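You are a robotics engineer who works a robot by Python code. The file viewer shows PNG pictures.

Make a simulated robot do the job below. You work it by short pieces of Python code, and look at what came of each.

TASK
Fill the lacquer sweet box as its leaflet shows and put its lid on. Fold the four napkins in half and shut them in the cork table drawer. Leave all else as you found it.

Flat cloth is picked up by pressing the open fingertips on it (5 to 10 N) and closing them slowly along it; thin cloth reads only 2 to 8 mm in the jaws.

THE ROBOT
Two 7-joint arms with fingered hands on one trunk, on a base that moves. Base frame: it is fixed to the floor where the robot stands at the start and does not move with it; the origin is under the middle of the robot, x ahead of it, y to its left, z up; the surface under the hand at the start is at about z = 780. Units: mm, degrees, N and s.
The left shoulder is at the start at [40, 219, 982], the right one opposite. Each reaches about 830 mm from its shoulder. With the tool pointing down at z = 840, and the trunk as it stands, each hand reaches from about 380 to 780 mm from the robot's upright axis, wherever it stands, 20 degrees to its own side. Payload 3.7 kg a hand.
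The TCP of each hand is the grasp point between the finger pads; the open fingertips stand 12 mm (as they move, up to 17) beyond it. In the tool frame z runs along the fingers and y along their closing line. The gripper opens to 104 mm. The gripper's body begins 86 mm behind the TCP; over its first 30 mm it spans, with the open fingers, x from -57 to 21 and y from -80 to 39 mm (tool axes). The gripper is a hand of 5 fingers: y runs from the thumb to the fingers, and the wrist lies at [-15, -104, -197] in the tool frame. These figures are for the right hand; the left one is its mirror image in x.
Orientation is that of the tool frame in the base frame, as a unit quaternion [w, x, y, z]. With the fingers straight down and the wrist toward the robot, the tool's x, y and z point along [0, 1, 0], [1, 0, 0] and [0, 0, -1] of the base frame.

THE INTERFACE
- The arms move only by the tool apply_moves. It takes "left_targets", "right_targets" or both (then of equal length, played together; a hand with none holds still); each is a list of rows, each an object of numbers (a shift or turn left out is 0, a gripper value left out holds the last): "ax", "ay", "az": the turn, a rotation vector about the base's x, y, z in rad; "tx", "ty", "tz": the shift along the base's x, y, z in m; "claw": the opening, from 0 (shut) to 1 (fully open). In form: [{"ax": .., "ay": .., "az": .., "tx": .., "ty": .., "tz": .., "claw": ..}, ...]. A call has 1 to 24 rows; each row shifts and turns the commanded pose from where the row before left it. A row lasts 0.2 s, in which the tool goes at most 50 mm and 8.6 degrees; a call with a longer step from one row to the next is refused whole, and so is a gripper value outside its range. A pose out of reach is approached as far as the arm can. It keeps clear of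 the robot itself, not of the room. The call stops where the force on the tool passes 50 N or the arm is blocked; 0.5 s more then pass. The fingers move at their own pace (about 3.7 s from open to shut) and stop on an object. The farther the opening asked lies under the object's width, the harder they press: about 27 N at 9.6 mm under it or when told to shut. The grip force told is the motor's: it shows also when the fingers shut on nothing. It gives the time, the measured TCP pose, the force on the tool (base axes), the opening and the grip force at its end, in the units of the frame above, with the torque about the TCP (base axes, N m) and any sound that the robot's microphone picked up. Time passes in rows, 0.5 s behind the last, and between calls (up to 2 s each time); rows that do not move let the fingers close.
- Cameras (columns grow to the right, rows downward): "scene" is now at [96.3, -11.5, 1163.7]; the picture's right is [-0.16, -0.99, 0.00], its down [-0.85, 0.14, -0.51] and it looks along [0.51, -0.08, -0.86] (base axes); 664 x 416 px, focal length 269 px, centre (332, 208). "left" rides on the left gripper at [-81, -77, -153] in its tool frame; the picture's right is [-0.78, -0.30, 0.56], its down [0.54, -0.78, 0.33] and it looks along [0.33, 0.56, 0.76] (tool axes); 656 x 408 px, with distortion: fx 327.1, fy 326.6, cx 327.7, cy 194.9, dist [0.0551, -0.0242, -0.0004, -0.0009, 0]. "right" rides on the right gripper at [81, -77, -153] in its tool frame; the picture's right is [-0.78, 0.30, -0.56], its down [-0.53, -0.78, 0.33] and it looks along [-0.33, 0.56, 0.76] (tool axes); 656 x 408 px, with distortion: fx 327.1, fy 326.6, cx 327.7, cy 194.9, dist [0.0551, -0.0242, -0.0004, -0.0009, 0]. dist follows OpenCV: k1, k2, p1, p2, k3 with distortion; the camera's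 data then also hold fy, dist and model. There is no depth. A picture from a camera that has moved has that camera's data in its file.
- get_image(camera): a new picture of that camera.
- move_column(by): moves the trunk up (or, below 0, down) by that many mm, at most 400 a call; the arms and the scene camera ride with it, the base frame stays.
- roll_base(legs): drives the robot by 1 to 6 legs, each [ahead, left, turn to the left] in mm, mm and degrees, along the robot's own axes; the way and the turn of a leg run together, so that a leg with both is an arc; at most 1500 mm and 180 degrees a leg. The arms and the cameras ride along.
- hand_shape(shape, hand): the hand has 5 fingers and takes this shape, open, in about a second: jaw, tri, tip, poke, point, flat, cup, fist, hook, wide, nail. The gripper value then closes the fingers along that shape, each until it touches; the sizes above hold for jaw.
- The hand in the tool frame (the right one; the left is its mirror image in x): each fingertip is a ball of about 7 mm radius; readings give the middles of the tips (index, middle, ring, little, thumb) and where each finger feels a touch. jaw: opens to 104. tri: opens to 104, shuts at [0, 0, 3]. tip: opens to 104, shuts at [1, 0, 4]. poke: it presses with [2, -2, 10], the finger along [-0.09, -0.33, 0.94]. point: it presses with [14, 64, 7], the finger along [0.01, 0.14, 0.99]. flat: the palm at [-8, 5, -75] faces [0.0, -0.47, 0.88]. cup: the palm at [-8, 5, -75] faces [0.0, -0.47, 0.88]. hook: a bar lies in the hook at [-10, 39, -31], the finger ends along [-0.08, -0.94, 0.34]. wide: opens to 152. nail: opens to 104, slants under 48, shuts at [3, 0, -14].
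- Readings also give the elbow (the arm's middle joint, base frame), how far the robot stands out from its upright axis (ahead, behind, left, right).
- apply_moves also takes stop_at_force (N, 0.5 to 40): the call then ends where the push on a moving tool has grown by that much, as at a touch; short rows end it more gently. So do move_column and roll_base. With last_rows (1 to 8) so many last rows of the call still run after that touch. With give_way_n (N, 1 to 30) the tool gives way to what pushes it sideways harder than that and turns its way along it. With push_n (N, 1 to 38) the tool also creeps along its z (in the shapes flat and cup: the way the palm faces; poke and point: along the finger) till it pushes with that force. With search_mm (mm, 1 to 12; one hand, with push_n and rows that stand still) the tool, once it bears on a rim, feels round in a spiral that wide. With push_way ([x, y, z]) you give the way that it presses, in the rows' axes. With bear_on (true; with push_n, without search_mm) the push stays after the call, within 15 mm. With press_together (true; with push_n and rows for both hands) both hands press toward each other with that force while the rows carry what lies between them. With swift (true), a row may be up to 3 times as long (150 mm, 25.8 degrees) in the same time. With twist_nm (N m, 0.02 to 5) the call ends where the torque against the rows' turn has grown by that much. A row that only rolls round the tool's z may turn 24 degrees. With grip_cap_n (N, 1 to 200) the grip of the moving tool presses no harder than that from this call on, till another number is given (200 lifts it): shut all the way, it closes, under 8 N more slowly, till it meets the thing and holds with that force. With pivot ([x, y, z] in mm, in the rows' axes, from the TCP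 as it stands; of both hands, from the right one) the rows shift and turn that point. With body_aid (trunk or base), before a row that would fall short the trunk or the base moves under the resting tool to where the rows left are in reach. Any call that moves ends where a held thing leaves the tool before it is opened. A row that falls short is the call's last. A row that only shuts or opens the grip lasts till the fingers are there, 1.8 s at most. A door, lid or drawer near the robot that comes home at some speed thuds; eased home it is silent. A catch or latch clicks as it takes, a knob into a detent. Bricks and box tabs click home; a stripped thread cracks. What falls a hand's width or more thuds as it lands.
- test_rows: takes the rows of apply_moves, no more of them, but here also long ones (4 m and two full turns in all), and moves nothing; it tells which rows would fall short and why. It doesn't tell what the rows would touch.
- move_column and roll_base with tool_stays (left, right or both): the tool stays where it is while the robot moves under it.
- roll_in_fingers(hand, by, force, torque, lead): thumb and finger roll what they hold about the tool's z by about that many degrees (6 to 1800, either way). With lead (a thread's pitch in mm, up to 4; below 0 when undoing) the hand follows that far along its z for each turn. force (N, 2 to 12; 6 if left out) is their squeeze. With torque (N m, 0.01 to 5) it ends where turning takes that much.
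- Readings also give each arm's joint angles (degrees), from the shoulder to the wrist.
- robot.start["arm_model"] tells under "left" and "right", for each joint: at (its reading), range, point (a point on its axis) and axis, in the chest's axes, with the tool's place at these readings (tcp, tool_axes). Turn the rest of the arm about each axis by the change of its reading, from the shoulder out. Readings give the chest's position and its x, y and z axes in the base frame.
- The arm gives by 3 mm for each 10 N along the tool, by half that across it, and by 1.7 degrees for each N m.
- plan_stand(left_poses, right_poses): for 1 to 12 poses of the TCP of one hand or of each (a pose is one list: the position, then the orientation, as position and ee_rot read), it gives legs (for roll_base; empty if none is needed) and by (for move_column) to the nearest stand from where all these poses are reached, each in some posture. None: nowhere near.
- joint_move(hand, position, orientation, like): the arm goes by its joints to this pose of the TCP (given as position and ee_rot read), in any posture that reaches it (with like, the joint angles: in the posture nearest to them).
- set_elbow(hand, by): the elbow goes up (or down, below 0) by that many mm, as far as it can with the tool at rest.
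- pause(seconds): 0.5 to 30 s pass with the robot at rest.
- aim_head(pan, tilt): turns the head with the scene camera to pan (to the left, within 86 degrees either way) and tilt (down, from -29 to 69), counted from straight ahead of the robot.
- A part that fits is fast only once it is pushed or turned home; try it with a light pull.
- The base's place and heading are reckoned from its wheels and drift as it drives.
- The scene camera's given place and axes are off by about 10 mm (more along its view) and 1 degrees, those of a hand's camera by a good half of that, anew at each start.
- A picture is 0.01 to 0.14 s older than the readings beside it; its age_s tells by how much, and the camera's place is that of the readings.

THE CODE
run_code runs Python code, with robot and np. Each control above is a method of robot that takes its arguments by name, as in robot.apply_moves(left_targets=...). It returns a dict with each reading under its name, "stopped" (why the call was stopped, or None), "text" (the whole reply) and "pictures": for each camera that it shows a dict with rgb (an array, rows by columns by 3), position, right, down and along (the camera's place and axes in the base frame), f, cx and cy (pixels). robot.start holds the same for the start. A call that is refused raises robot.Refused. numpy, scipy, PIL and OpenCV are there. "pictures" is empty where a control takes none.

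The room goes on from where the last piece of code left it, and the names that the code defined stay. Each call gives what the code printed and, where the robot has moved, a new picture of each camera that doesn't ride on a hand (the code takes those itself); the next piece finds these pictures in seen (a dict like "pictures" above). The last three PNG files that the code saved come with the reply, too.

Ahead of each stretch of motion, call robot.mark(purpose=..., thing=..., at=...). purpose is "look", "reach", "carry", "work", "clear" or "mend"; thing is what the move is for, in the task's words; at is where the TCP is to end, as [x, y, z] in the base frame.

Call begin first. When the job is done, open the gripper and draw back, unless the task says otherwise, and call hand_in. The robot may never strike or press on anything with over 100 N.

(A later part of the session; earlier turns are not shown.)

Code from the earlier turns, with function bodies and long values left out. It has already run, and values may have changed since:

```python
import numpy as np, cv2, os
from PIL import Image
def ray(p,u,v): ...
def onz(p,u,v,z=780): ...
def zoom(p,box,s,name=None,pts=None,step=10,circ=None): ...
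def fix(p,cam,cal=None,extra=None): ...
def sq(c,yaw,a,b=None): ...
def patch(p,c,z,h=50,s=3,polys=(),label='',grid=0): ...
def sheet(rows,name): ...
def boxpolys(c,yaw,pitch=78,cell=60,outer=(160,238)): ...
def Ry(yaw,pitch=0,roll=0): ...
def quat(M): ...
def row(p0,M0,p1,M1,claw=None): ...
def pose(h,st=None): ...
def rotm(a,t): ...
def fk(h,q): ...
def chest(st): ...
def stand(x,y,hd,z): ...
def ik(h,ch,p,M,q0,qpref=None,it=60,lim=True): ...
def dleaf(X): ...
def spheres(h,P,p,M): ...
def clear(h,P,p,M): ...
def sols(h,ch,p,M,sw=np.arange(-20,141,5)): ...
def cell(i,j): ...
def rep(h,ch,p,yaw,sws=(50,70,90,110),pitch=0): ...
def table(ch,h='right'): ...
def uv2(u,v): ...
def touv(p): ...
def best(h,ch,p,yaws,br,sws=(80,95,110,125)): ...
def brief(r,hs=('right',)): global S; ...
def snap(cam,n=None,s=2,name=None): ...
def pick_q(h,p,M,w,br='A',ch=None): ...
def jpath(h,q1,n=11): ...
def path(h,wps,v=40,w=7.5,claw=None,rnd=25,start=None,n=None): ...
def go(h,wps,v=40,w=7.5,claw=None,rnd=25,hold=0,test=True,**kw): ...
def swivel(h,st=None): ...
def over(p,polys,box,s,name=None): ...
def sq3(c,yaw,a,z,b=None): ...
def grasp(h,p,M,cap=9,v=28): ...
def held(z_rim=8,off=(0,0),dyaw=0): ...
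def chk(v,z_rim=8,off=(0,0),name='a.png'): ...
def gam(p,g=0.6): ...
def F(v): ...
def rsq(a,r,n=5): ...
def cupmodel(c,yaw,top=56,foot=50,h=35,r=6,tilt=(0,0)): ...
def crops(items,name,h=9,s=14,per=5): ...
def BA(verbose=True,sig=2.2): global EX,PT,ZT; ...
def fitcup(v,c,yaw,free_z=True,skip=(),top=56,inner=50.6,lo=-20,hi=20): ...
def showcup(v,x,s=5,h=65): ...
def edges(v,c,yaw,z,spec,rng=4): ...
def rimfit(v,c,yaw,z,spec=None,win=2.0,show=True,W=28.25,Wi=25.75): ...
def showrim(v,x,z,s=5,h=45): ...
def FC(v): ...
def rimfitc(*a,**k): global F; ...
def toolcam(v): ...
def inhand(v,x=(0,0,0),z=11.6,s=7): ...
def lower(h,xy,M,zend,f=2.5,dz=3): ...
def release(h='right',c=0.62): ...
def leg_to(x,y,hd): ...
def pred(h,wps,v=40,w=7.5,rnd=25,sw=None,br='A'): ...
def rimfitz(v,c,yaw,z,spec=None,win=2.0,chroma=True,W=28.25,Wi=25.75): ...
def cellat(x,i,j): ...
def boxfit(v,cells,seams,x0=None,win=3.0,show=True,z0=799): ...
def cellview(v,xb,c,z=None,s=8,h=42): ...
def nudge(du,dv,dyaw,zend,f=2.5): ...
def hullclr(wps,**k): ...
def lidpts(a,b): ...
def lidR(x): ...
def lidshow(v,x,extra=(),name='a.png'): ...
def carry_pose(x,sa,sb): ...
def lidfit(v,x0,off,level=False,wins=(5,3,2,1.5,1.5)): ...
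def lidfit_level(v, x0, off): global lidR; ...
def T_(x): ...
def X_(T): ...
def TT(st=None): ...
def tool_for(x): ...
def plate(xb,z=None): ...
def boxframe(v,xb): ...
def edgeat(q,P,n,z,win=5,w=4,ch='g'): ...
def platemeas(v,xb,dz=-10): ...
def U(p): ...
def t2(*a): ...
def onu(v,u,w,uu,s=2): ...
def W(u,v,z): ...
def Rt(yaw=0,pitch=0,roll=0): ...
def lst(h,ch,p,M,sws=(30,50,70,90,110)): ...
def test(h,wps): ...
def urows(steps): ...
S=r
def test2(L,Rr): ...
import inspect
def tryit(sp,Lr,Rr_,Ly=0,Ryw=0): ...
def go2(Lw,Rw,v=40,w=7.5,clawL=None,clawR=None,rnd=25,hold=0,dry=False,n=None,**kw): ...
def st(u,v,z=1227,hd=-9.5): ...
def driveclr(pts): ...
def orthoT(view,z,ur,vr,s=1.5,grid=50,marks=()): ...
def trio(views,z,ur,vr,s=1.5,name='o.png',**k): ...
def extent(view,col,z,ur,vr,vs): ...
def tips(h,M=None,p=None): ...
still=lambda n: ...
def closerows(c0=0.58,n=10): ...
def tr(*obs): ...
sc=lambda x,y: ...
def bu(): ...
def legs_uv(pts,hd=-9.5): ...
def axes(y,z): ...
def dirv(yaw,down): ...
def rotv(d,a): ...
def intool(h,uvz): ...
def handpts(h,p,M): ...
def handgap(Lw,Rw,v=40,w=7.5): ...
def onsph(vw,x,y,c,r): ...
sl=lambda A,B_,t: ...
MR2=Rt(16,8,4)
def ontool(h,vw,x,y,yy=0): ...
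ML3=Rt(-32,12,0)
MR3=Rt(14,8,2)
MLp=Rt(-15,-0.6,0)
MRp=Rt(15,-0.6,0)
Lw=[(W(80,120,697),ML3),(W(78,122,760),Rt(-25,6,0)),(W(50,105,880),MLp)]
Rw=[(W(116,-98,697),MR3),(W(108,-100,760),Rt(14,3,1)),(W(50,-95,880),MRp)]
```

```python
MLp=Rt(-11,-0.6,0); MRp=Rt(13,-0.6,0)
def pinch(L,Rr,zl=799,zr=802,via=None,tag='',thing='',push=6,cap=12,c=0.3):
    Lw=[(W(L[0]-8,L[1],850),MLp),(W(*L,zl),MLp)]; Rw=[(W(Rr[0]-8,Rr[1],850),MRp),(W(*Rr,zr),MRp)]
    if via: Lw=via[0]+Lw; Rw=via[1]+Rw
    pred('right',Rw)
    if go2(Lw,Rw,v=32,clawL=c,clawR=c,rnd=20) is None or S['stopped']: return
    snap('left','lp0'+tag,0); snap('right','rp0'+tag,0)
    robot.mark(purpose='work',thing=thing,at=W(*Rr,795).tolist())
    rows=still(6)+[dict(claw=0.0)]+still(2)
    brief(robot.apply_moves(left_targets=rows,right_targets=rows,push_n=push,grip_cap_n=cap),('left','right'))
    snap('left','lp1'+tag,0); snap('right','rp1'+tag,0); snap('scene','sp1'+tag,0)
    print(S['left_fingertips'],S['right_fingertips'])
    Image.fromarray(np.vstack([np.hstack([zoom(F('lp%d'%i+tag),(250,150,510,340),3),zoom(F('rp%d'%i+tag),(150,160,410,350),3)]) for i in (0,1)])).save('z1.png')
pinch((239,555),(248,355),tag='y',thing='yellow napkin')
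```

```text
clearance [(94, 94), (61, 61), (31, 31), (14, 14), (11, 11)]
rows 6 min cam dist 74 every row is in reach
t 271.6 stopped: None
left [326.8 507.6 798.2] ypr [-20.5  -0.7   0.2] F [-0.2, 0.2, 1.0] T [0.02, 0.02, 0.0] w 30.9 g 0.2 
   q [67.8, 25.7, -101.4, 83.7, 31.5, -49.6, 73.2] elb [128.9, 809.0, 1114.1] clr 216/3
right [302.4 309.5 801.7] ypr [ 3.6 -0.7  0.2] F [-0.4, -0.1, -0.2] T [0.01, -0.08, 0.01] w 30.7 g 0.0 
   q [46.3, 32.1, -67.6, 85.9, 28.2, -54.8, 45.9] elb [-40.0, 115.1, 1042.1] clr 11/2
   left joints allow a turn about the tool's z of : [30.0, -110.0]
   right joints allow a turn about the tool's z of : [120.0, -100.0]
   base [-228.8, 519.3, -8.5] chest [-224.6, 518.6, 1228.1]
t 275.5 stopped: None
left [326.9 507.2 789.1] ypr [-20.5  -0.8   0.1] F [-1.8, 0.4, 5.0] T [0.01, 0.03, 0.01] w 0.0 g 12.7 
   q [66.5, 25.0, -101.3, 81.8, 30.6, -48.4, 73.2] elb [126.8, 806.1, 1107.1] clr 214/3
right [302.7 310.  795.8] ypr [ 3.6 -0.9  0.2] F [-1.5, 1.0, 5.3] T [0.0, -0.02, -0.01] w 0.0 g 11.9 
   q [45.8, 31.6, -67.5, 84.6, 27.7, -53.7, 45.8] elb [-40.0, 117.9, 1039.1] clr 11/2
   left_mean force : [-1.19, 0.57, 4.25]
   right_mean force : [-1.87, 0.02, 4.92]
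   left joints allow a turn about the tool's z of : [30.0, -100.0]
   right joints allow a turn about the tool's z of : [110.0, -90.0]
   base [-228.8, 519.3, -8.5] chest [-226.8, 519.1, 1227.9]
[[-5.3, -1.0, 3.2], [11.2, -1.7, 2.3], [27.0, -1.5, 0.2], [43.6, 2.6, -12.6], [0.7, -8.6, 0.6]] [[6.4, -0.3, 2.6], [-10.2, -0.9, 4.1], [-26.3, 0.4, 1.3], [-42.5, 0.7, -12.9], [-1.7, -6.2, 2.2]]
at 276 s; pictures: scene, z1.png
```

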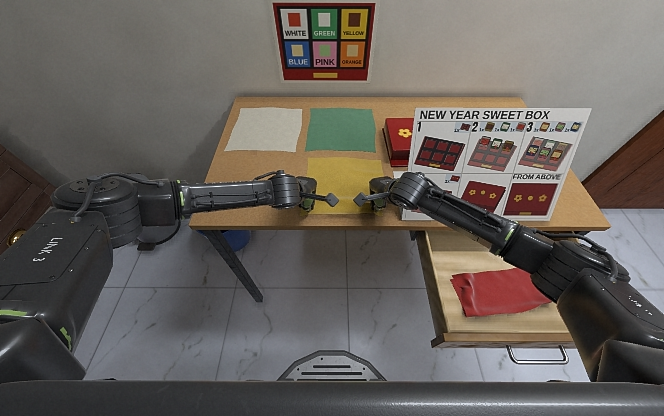

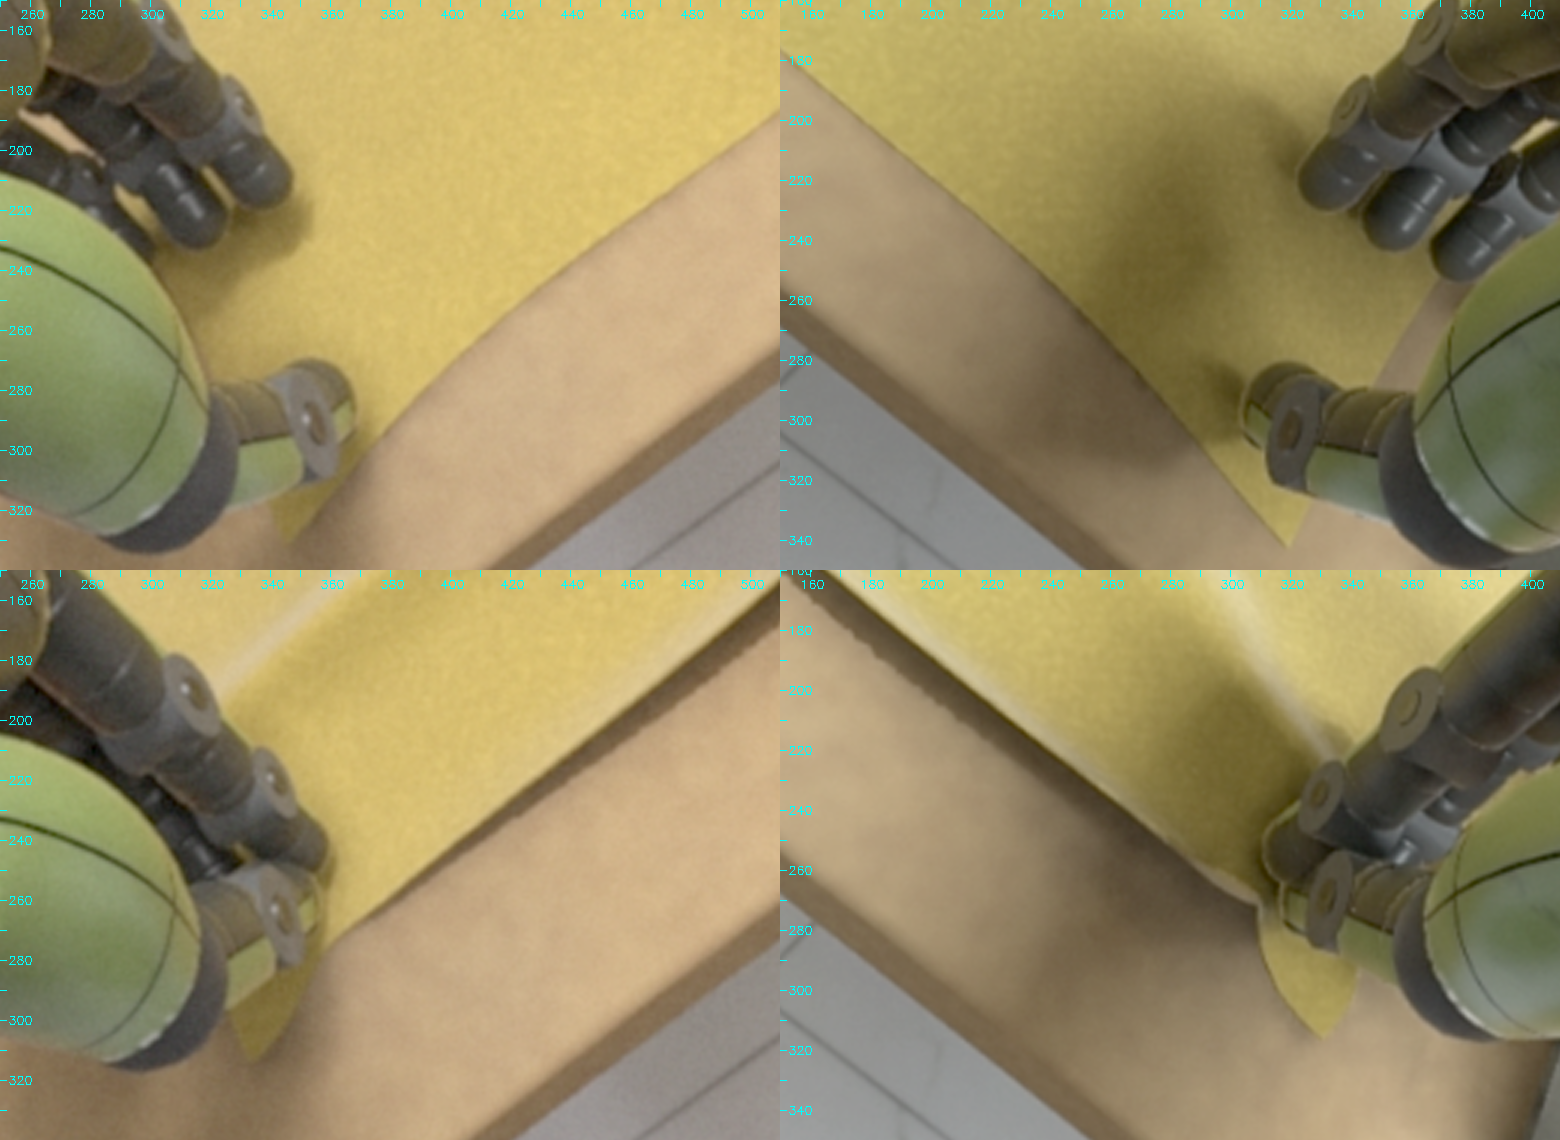

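```python
robot.mark(purpose='carry',thing='yellow napkin',at=W(145,360,1040).tolist())
go2([(W(238,553,815),MLp),(W(234,553,855),MLp)],[(W(247,359,820),MRp),(W(240,361,860),MRp)],v=15)
snap('left','l35',1,'left.png'); snap('right','r81',1,'right.png'); print(S['left_fingertips'],S['right_fingertips'])
Image.fromarray(np.hstack([zoom(F('l35'),(250,150,510,340),3),zoom(F('r81'),(150,160,410,350),3)])).save('z1.png')
```

```text
rows 6 min cam dist 67 every row is in reach
t 276.5 stopped: stopped in row 3 (left hand): the held thing left the tool; the commanded pose is now the measured one
left [325.5 507.1 816.6] ypr [-20.4  -0.3   0.1] F [-0.2, 0.2, 0.4] T [-0.01, 0.0, -0.01] w 0.0 g 9.9 
   q [69.1, 26.7, -100.1, 86.3, 33.6, -51.9, 71.8] elb [131.0, 813.9, 1120.9] clr 221/3
right [301.3 311.9 822.7] ypr [ 3.5 -0.6 -0.3] F [-0.3, -0.2, -0.4] T [0.04, -0.09, 0.0] w 0.0 g 12.0 
   q [47.6, 32.6, -66.6, 88.9, 29.0, -58.6, 45.8] elb [-36.9, 111.9, 1046.9] clr 17/2
   left joints allow a turn about the tool's z of : [30.0, -110.0]
   right joints allow a turn about the tool's z of : [120.0, -100.0]
   stopped in row 3 (left hand) : the held thing left the tool; the commanded pose is now the measured one
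   base [-228.8, 519.3, -8.5] chest [-225.2, 518.6, 1228.0]
[[-4.9, 1.3, 3.3], [10.9, 0.0, 3.3], [27.4, 2.5, -0.3], [42.5, 3.7, -12.6], [1.5, -6.7, 1.1]] [[6.0, 0.0, 2.4], [-11.5, 0.8, 4.1], [-27.0, 1.2, 0.3], [-42.8, 3.7, -12.5], [-2.0, -6.9, 3.6]]
at 277 s; pictures: scene, left.png, right.png, z1.png
```

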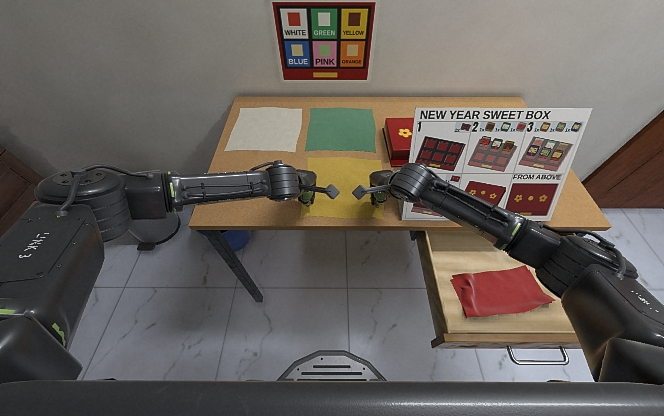

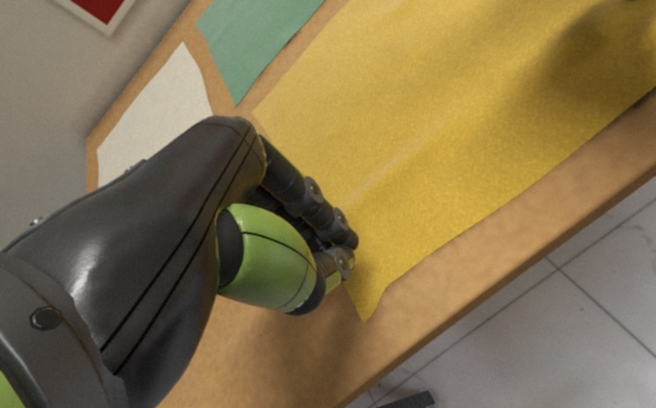

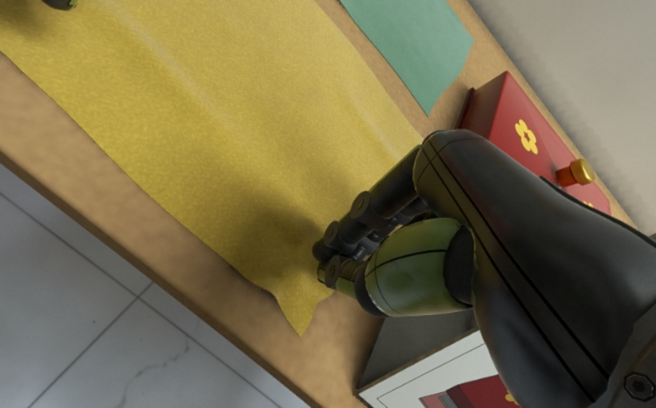

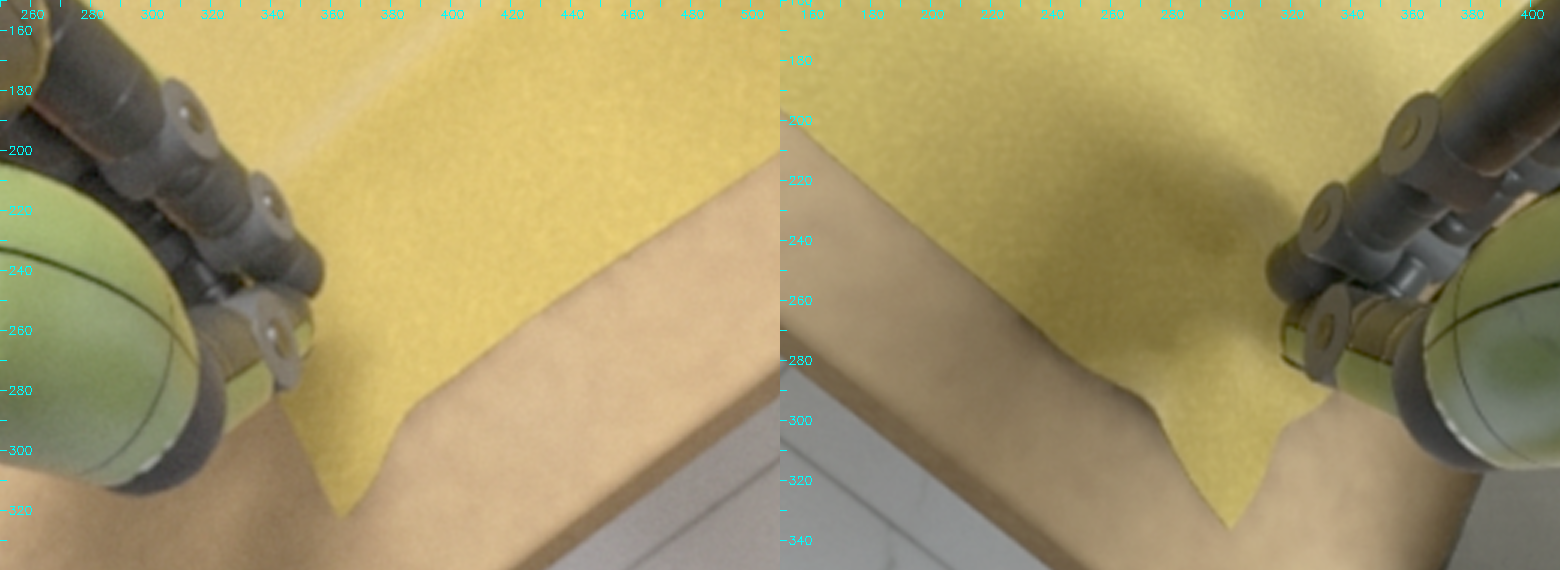

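```python
snap('scene','s40',0)
a=np.hstack([orthoT(v,783,(170,490),(300,610),1.7) for v in ('lp0y','lp1y','l35')]); b=np.hstack([orthoT(v,783,(170,490),(300,610),1.7) for v in ('rp0y','rp1y','r81')])
Image.fromarray(np.vstack([a,b])).save('z1.png')
```

```text
at 278 s; pictures: z1.png
```

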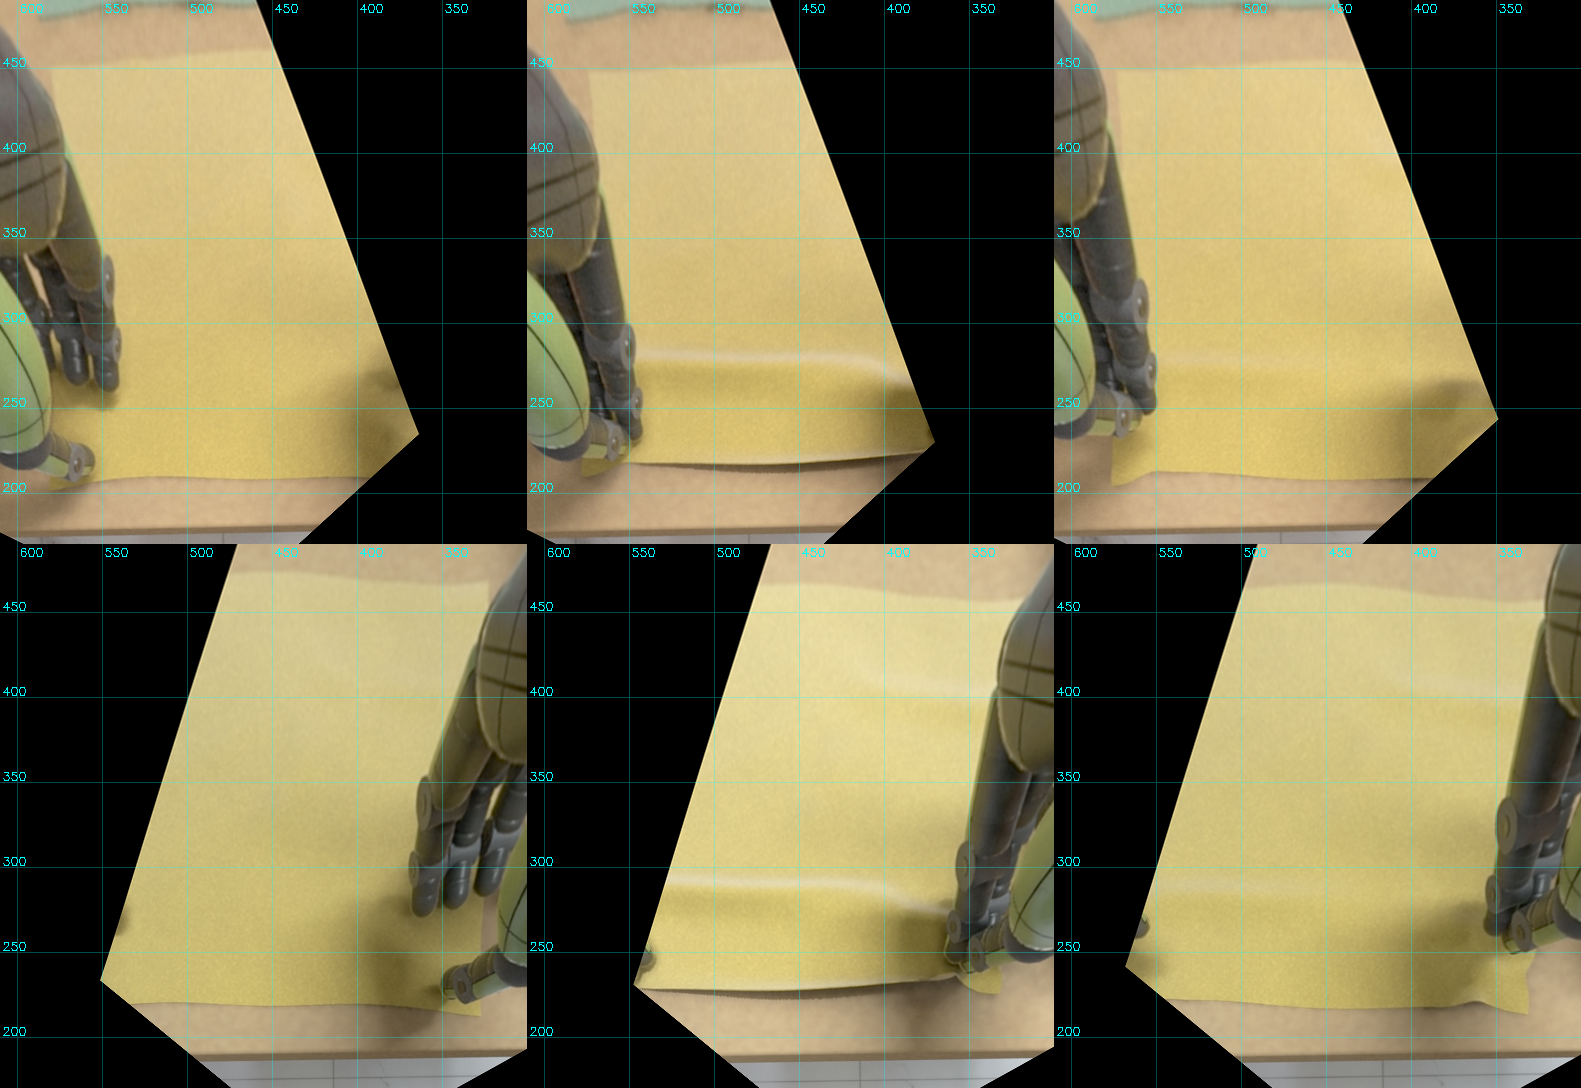

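```python
print('leaflet corner',U(np.array(onz(F('r81'),357,393,784))),'edge up',onu('r81',960,666,240) if False else '')
o,d=ray(F('r81'),478,333); 
for z in (850,880,910): print(U(np.array(onz(F('r81'),478,333,z))))
print('scene: leaflet corner',U(np.array(onz(F('s40'),403.5,220.5,784))),'top',U(np.array(onz(F('s40'),415,107.5,1044))))
for vw,pts in (('l35',((364,322),(387,286),(440,250))),('r81',((300,336),(275,295),(240,272),(333,292)))): print(vw,[U(np.array(onz(F(vw),x,y,783)))[:2] for x,y in pts])
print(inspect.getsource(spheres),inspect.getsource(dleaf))
```

```text
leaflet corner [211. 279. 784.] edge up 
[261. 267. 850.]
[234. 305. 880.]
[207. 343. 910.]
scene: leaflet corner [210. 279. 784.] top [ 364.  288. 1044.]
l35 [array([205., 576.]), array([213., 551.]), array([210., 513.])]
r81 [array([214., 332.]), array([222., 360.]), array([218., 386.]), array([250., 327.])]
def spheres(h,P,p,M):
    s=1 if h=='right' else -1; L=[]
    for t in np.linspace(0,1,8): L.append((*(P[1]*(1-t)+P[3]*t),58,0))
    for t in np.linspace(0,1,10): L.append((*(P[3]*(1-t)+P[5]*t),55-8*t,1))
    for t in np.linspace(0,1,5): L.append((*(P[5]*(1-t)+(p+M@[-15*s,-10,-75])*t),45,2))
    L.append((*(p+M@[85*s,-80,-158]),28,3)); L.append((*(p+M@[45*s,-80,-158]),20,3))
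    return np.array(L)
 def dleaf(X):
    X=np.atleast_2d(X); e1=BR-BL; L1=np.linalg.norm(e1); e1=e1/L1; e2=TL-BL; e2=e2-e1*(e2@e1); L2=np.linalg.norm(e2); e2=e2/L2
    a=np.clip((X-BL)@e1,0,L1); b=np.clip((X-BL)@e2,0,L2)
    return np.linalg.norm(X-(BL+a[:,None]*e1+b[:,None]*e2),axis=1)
at 278 s; pictures: none, as the robot has not moved
```

```python
robot.mark(purpose='mend',thing='yellow napkin (pinch again)',at=W(262,359,795).tolist())
MLp=Rt(-15,-0.6,0); MRp=Rt(11,-0.6,0)
def pressclose(tag,push=8,cap=12,n=6):
    snap('left','lp0'+tag,0); snap('right','rp0'+tag,0)
    rows=still(n)+[dict(claw=0.0)]+still(4)
    brief(robot.apply_moves(left_targets=rows,right_targets=rows,push_n=push,grip_cap_n=cap),('left','right'))
    snap('left','lp1'+tag,0); snap('right','rp1'+tag,0); snap('scene','sp1'+tag,0)
    print(S['left_fingertips'],S['right_fingertips'])
    Image.fromarray(np.vstack([np.hstack([zoom(F('lp%d'%i+tag),(250,150,510,360),3),zoom(F('rp%d'%i+tag),(150,160,410,370),3)]) for i in (0,1)])).save('z1.png')
go2([(W(254,550,812),MLp),(W(254,550,797),MLp)],[(W(262,359,817),MRp),(W(262,359,802),MRp)],v=4,clawL=0.58,clawR=0.58,rnd=5,n=10)
pressclose('y2')
```

```text
rows 10 min cam dist 70 every row is in reach
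t 280.2 stopped: None
left [341.7 500.6 797.1] ypr [-24.5  -0.6  -0.1] F [-0.3, 0.0, 0.6] T [0.04, -0.01, 0.02] w 60.7 g 0.0 
   q [67.8, 24.3, -100.5, 78.7, 35.7, -44.6, 65.4] elb [130.9, 800.8, 1112.9] clr 213/3
right [318.3 310.4 801.9] ypr [ 1.6 -0.4 -0.2] F [-0.5, -0.1, -0.1] T [0.02, -0.09, 0.01] w 59.8 g 0.1 
   q [47.2, 29.2, -66.5, 81.8, 27.7, -55.8, 45.6] elb [-28.8, 128.1, 1040.0] clr 14/2
   left joints allow a turn about the tool's z of : [20.0, -100.0]
   right joints allow a turn about the tool's z of : [100.0, -90.0]
   base [-228.8, 519.3, -8.5] chest [-224.7, 518.5, 1228.1]
t 285.9 stopped: None
left [342.6 498.5 789.5] ypr [-24.6  -0.9  -0. ] F [1.4, -0.8, 7.7] T [0.05, -0.07, -0.01] w 0.0 g 11.9 
   q [66.6, 23.4, -100.2, 76.7, 34.8, -43.5, 65.2] elb [130.1, 796.8, 1107.1] clr 210/3
right [318.4 311.5 794.8] ypr [ 1.6 -0.4 -0.1] F [-2.9, -0.5, 8.1] T [0.04, 0.08, 0.01] w 2.1 g 12.5 
   q [46.7, 28.4, -66.5, 80.1, 27.5, -54.6, 45.3] elb [-29.0, 132.0, 1037.0] clr 15/2
   left_mean force : [-0.07, -0.2, 6.97]
   right_mean force : [-0.26, -0.07, 7.15]
   right_touch : [None, None, None, None, [4.9, -20.4, 11.2]]
   left joints allow a turn about the tool's z of : [20.0, -100.0]
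   right joints allow a turn about the tool's z of : [100.0, -90.0]
   base [-228.7, 519.3, -8.5] chest [-226.7, 518.9, 1227.9]
[[-7.0, -0.5, 3.6], [10.4, 0.7, 3.4], [27.4, 0.2, 0.1], [42.3, 2.0, -12.0], [-0.3, -11.9, 2.5]] [[6.5, 0.0, 3.5], [-9.9, -3.0, 3.1], [-27.4, 0.6, 0.0], [-41.9, 1.9, -12.4], [0.7, -15.6, 2.4]]
at 286 s; pictures: scene, z1.png
```

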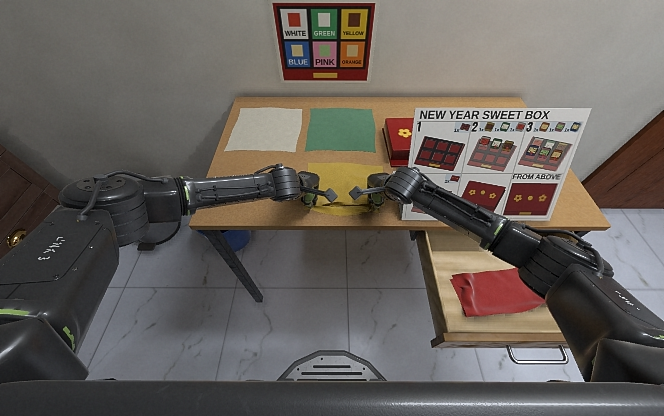

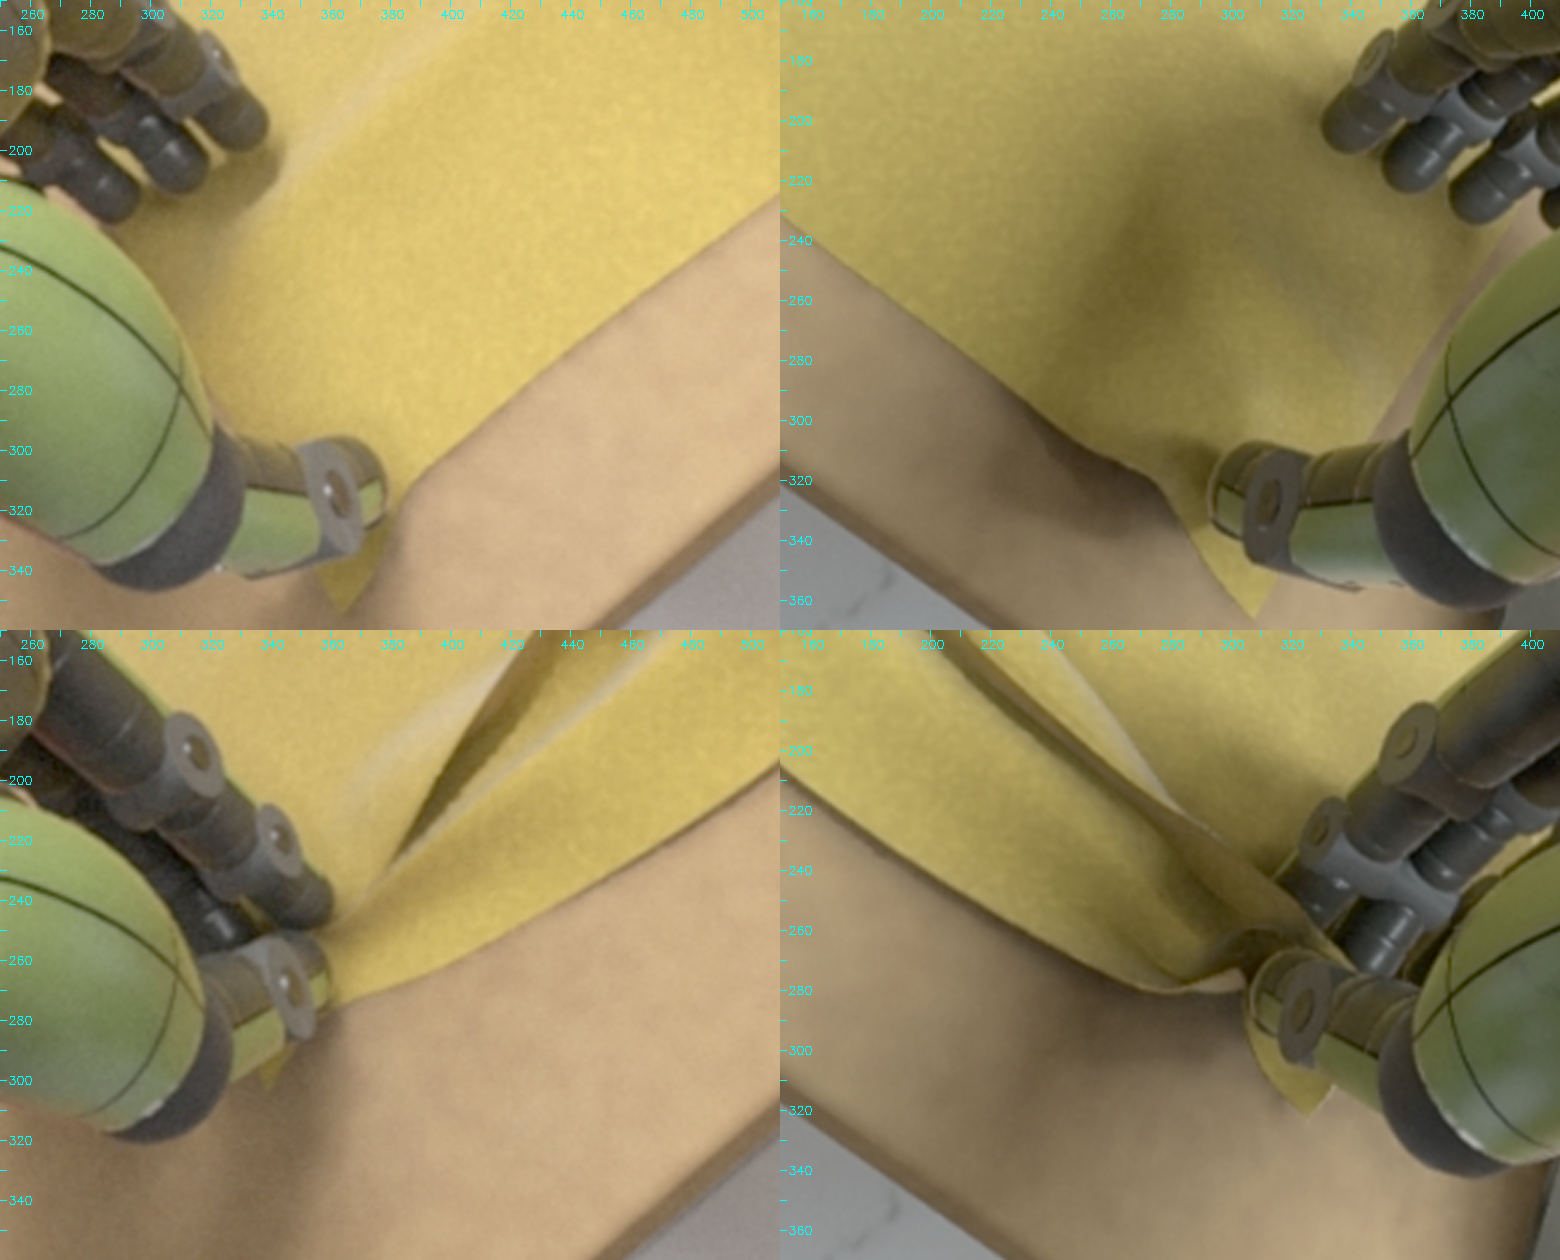

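```python
robot.mark(purpose='carry',thing='yellow napkin',at=W(145,365,1040).tolist())
go2([(W(253,548,815),MLp),(W(248,549,855),MLp)],[(W(260,362,820),MRp),(W(254,364,860),MRp)],v=12)
snap('left','l36',1,'left.png'); snap('right','r82',1,'right.png'); print(S['left_fingertips'],S['right_fingertips'])
Image.fromarray(np.hstack([zoom(F('l36'),(250,150,510,340),3),zoom(F('r82'),(150,160,410,350),3)])).save('z1.png')
```

```text
rows 7 min cam dist 64 every row is in reach
t 288.2 stopped: None
left [334.6 502.5 849.8] ypr [-24.5  -0.1  -0.2] F [0.0, 0.4, 0.4] T [-0.03, 0.01, -0.02] w 0.0 g 11.9 
   q [72.9, 27.8, -99.0, 87.4, 40.2, -50.8, 64.3] elb [135.8, 818.0, 1140.9] clr 232/3
right [310.2 316.3 855.9] ypr [ 1.6 -0.8  0.2] F [-0.2, -0.2, -0.4] T [0.04, -0.09, 0.02] w 1.5 g 12.0 
   q [49.4, 31.8, -63.9, 91.0, 30.1, -63.8, 46.2] elb [-28.9, 115.0, 1053.9] clr 26/2
   left joints allow a turn about the tool's z of : [30.0, -110.0]
   right joints allow a turn about the tool's z of : [120.0, -110.0]
   base [-228.8, 519.3, -8.5] chest [-224.5, 518.3, 1228.3]
[[-7.0, -0.5, 3.6], [10.7, -0.9, 2.6], [27.4, 0.2, 0.1], [42.3, 2.0, -12.0], [-0.1, -11.0, 1.4]] [[5.9, 1.3, 3.2], [-10.4, -1.8, 2.9], [-27.4, 0.6, 0.0], [-41.9, 1.9, -12.4], [1.4, -15.0, 1.6]]
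at 288 s; pictures: scene, left.png, right.png, z1.png
```

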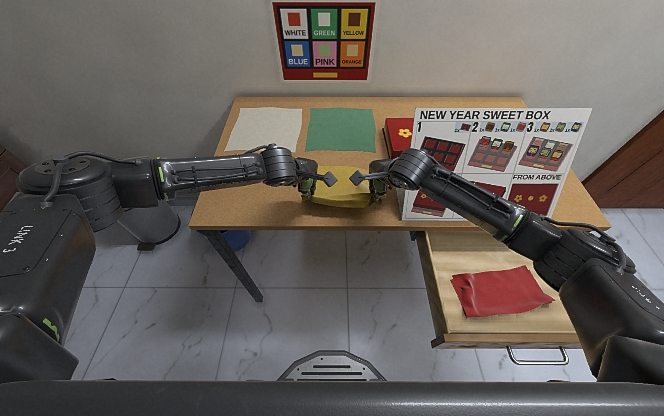

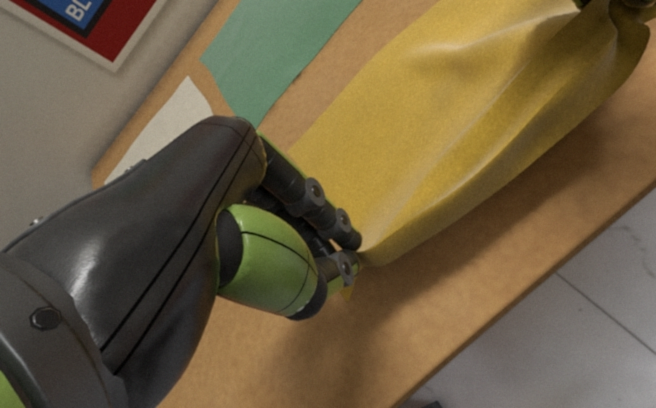

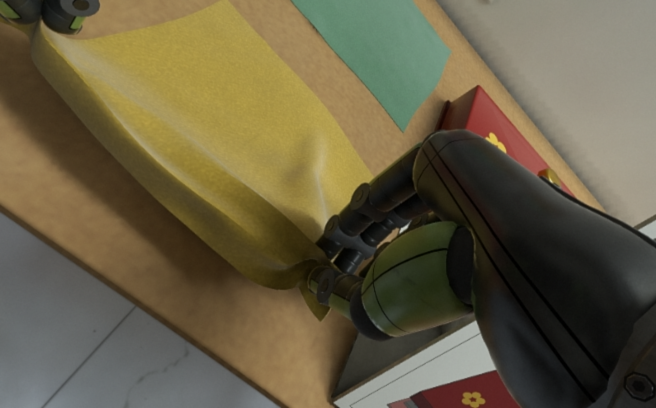

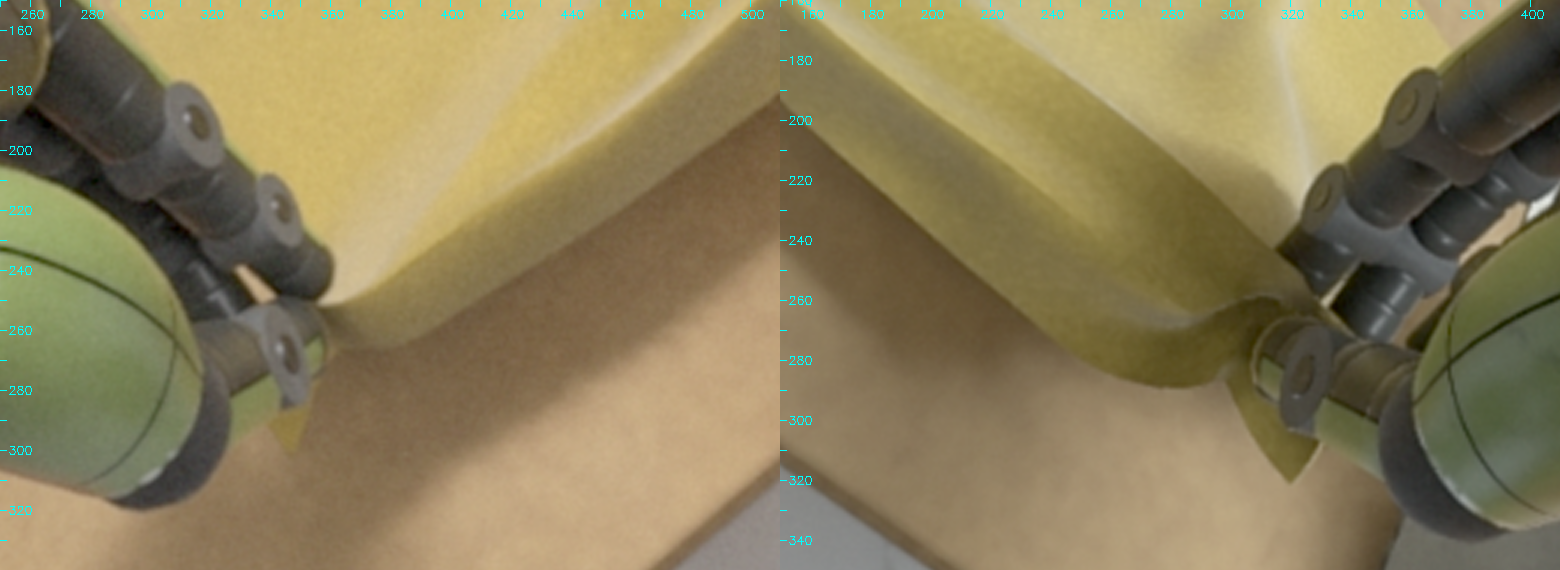

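```python
Lw=[(W(215,556,940),MLp),(W(160,558,1022),MLp)]; Rw=[(W(220,371,940),MRp),(W(165,372,1018),MRp)]
pred('right',Rw)
go2(Lw,Rw,v=20,hold=2)
snap('scene','s41',2,'scene.png'); snap('left','l37',1,'left.png'); snap('right','r83',1,'right.png'); print(S['left_fingertips'],S['right_fingertips'])
```

```text
clearance [(36, 36), (58, 58), (84, 84), (114, 114), (145, 145), (161, 161)]
rows 13 min cam dist 63 every row is in reach
t 291.1 stopped: None
left [ 249.5  524.1 1022.1] ypr [-24.4  -0.7   0.5] F [-0.2, 0.0, 0.1] T [0.02, -0.04, 0.0] w 0.0 g 12.3 
   q [89.6, 38.8, -91.4, 119.0, 53.6, -73.9, 69.6] elb [127.1, 873.0, 1226.8] clr 308/2
right [ 224.3  340.1 1017.4] ypr [ 1.3 -0.5 -0.2] F [-0.4, -0.2, -0.4] T [0.04, -0.09, 0.01] w 1.5 g 11.7 
   q [59.6, 37.1, -56.7, 120.6, 41.8, -93.6, 55.5] elb [-17.9, 86.0, 1104.8] clr 161/2
   left_mean force : [-0.33, 0.02, 0.24]
   right_mean force : [-0.42, -0.1, -0.28]
   left joints allow a turn about the tool's z of : [210.0, -120.0]
   right joints allow a turn about the tool's z of : [140.0, -220.0]
   base [-228.8, 519.3, -8.5] chest [-225.0, 518.6, 1228.0]
[[-7.0, -0.5, 3.6], [10.7, -0.9, 2.6], [27.4, 0.2, 0.1], [42.3, 2.0, -12.0], [-0.1, -11.0, 1.4]] [[5.9, 1.3, 3.2], [-9.9, -1.4, 3.9], [-27.4, 0.6, 0.0], [-41.9, 1.9, -12.4], [1.4, -15.0, 1.6]]
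at 293 s; pictures: scene, scene.png, left.png, right.png
```

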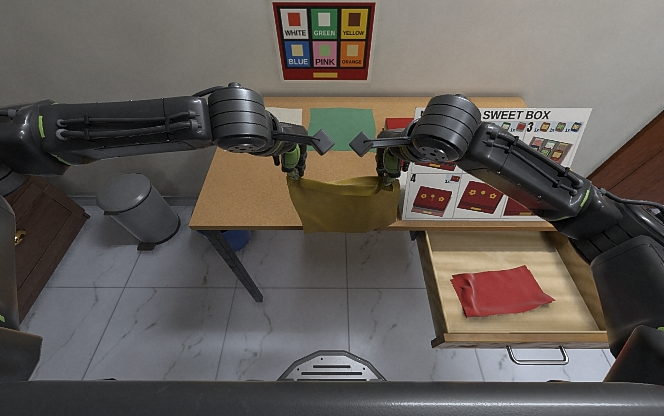

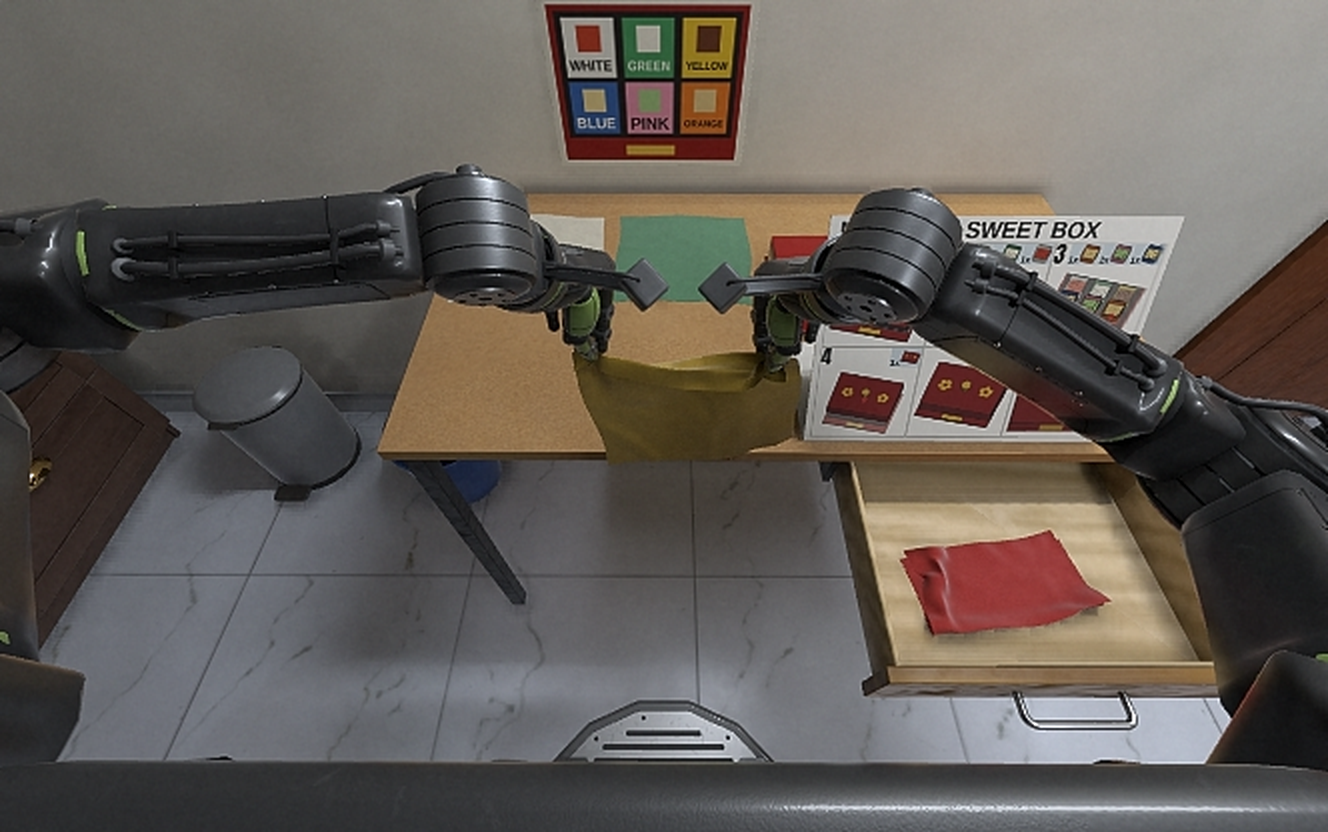

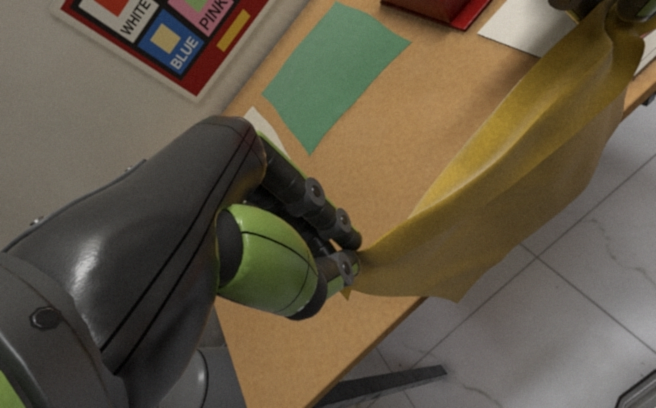

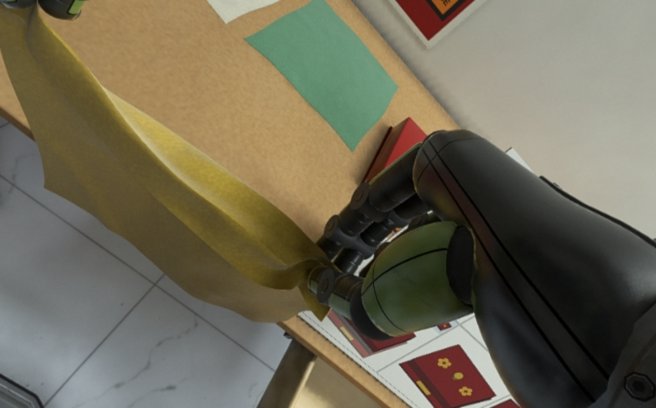

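```python
robot.mark(purpose='carry',thing='yellow napkin',at=W(70,-80,1018).tolist())
driveclr([(-400,25)])
r=brief(robot.roll_base(legs=legs_uv([(-400,22,-8.3)])),('left','right'))
snap('scene','s42',2,'scene.png'); snap('left','l38',1,'left.png'); snap('right','r84',1,'right.png')
print(U(pose('left')[0]),U(pose('right')[0]),bu(),S['left_fingertips'],S['right_fingertips'])
```

```text
[(161, 329), (157, 302), (163, 280), (171, 265), (178, 257), (186, 257), (194, 264), (202, 273), (210, 282), (217, 291), (225, 300)]
t 295.7 stopped: None
left [  93.7  102.4 1021.6] ypr [-24.5  -0.6   0.5] F [-0.2, -0.1, 0.7] T [0.05, 0.01, 0.01] w 0.0 g 11.7 
   q [89.6, 38.8, -91.4, 118.8, 53.7, -73.8, 69.5] elb [-29.1, 450.1, 1227.0] clr 226/2
right [  67.7  -81.7 1017.3] ypr [ 1.1 -0.6 -0.1] F [-0.2, -0.1, -0.5] T [0.02, -0.07, 0.02] w 1.5 g 12.3 
   q [59.5, 37.2, -56.7, 120.6, 41.8, -93.5, 55.5] elb [-176.0, -337.0, 1105.0] clr 222/2
   base [-386.8, 100.3, -8.5] chest [-381.4, 97.9, 1228.1]
[  76.  116. 1022.] [  80.  -69. 1017.] [-398.    35.1] [[-7.0, -0.5, 3.6], [10.7, -0.9, 2.6], [27.4, 0.2, 0.1], [42.3, 2.0, -12.0], [-0.1, -11.0, 1.4]] [[5.9, 1.3, 3.2], [-9.9, -1.4, 3.9], [-27.4, 0.6, 0.0], [-41.9, 1.9, -12.4], [1.4, -15.0, 1.6]]
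at 297 s; pictures: scene, scene.png, left.png, right.png
```

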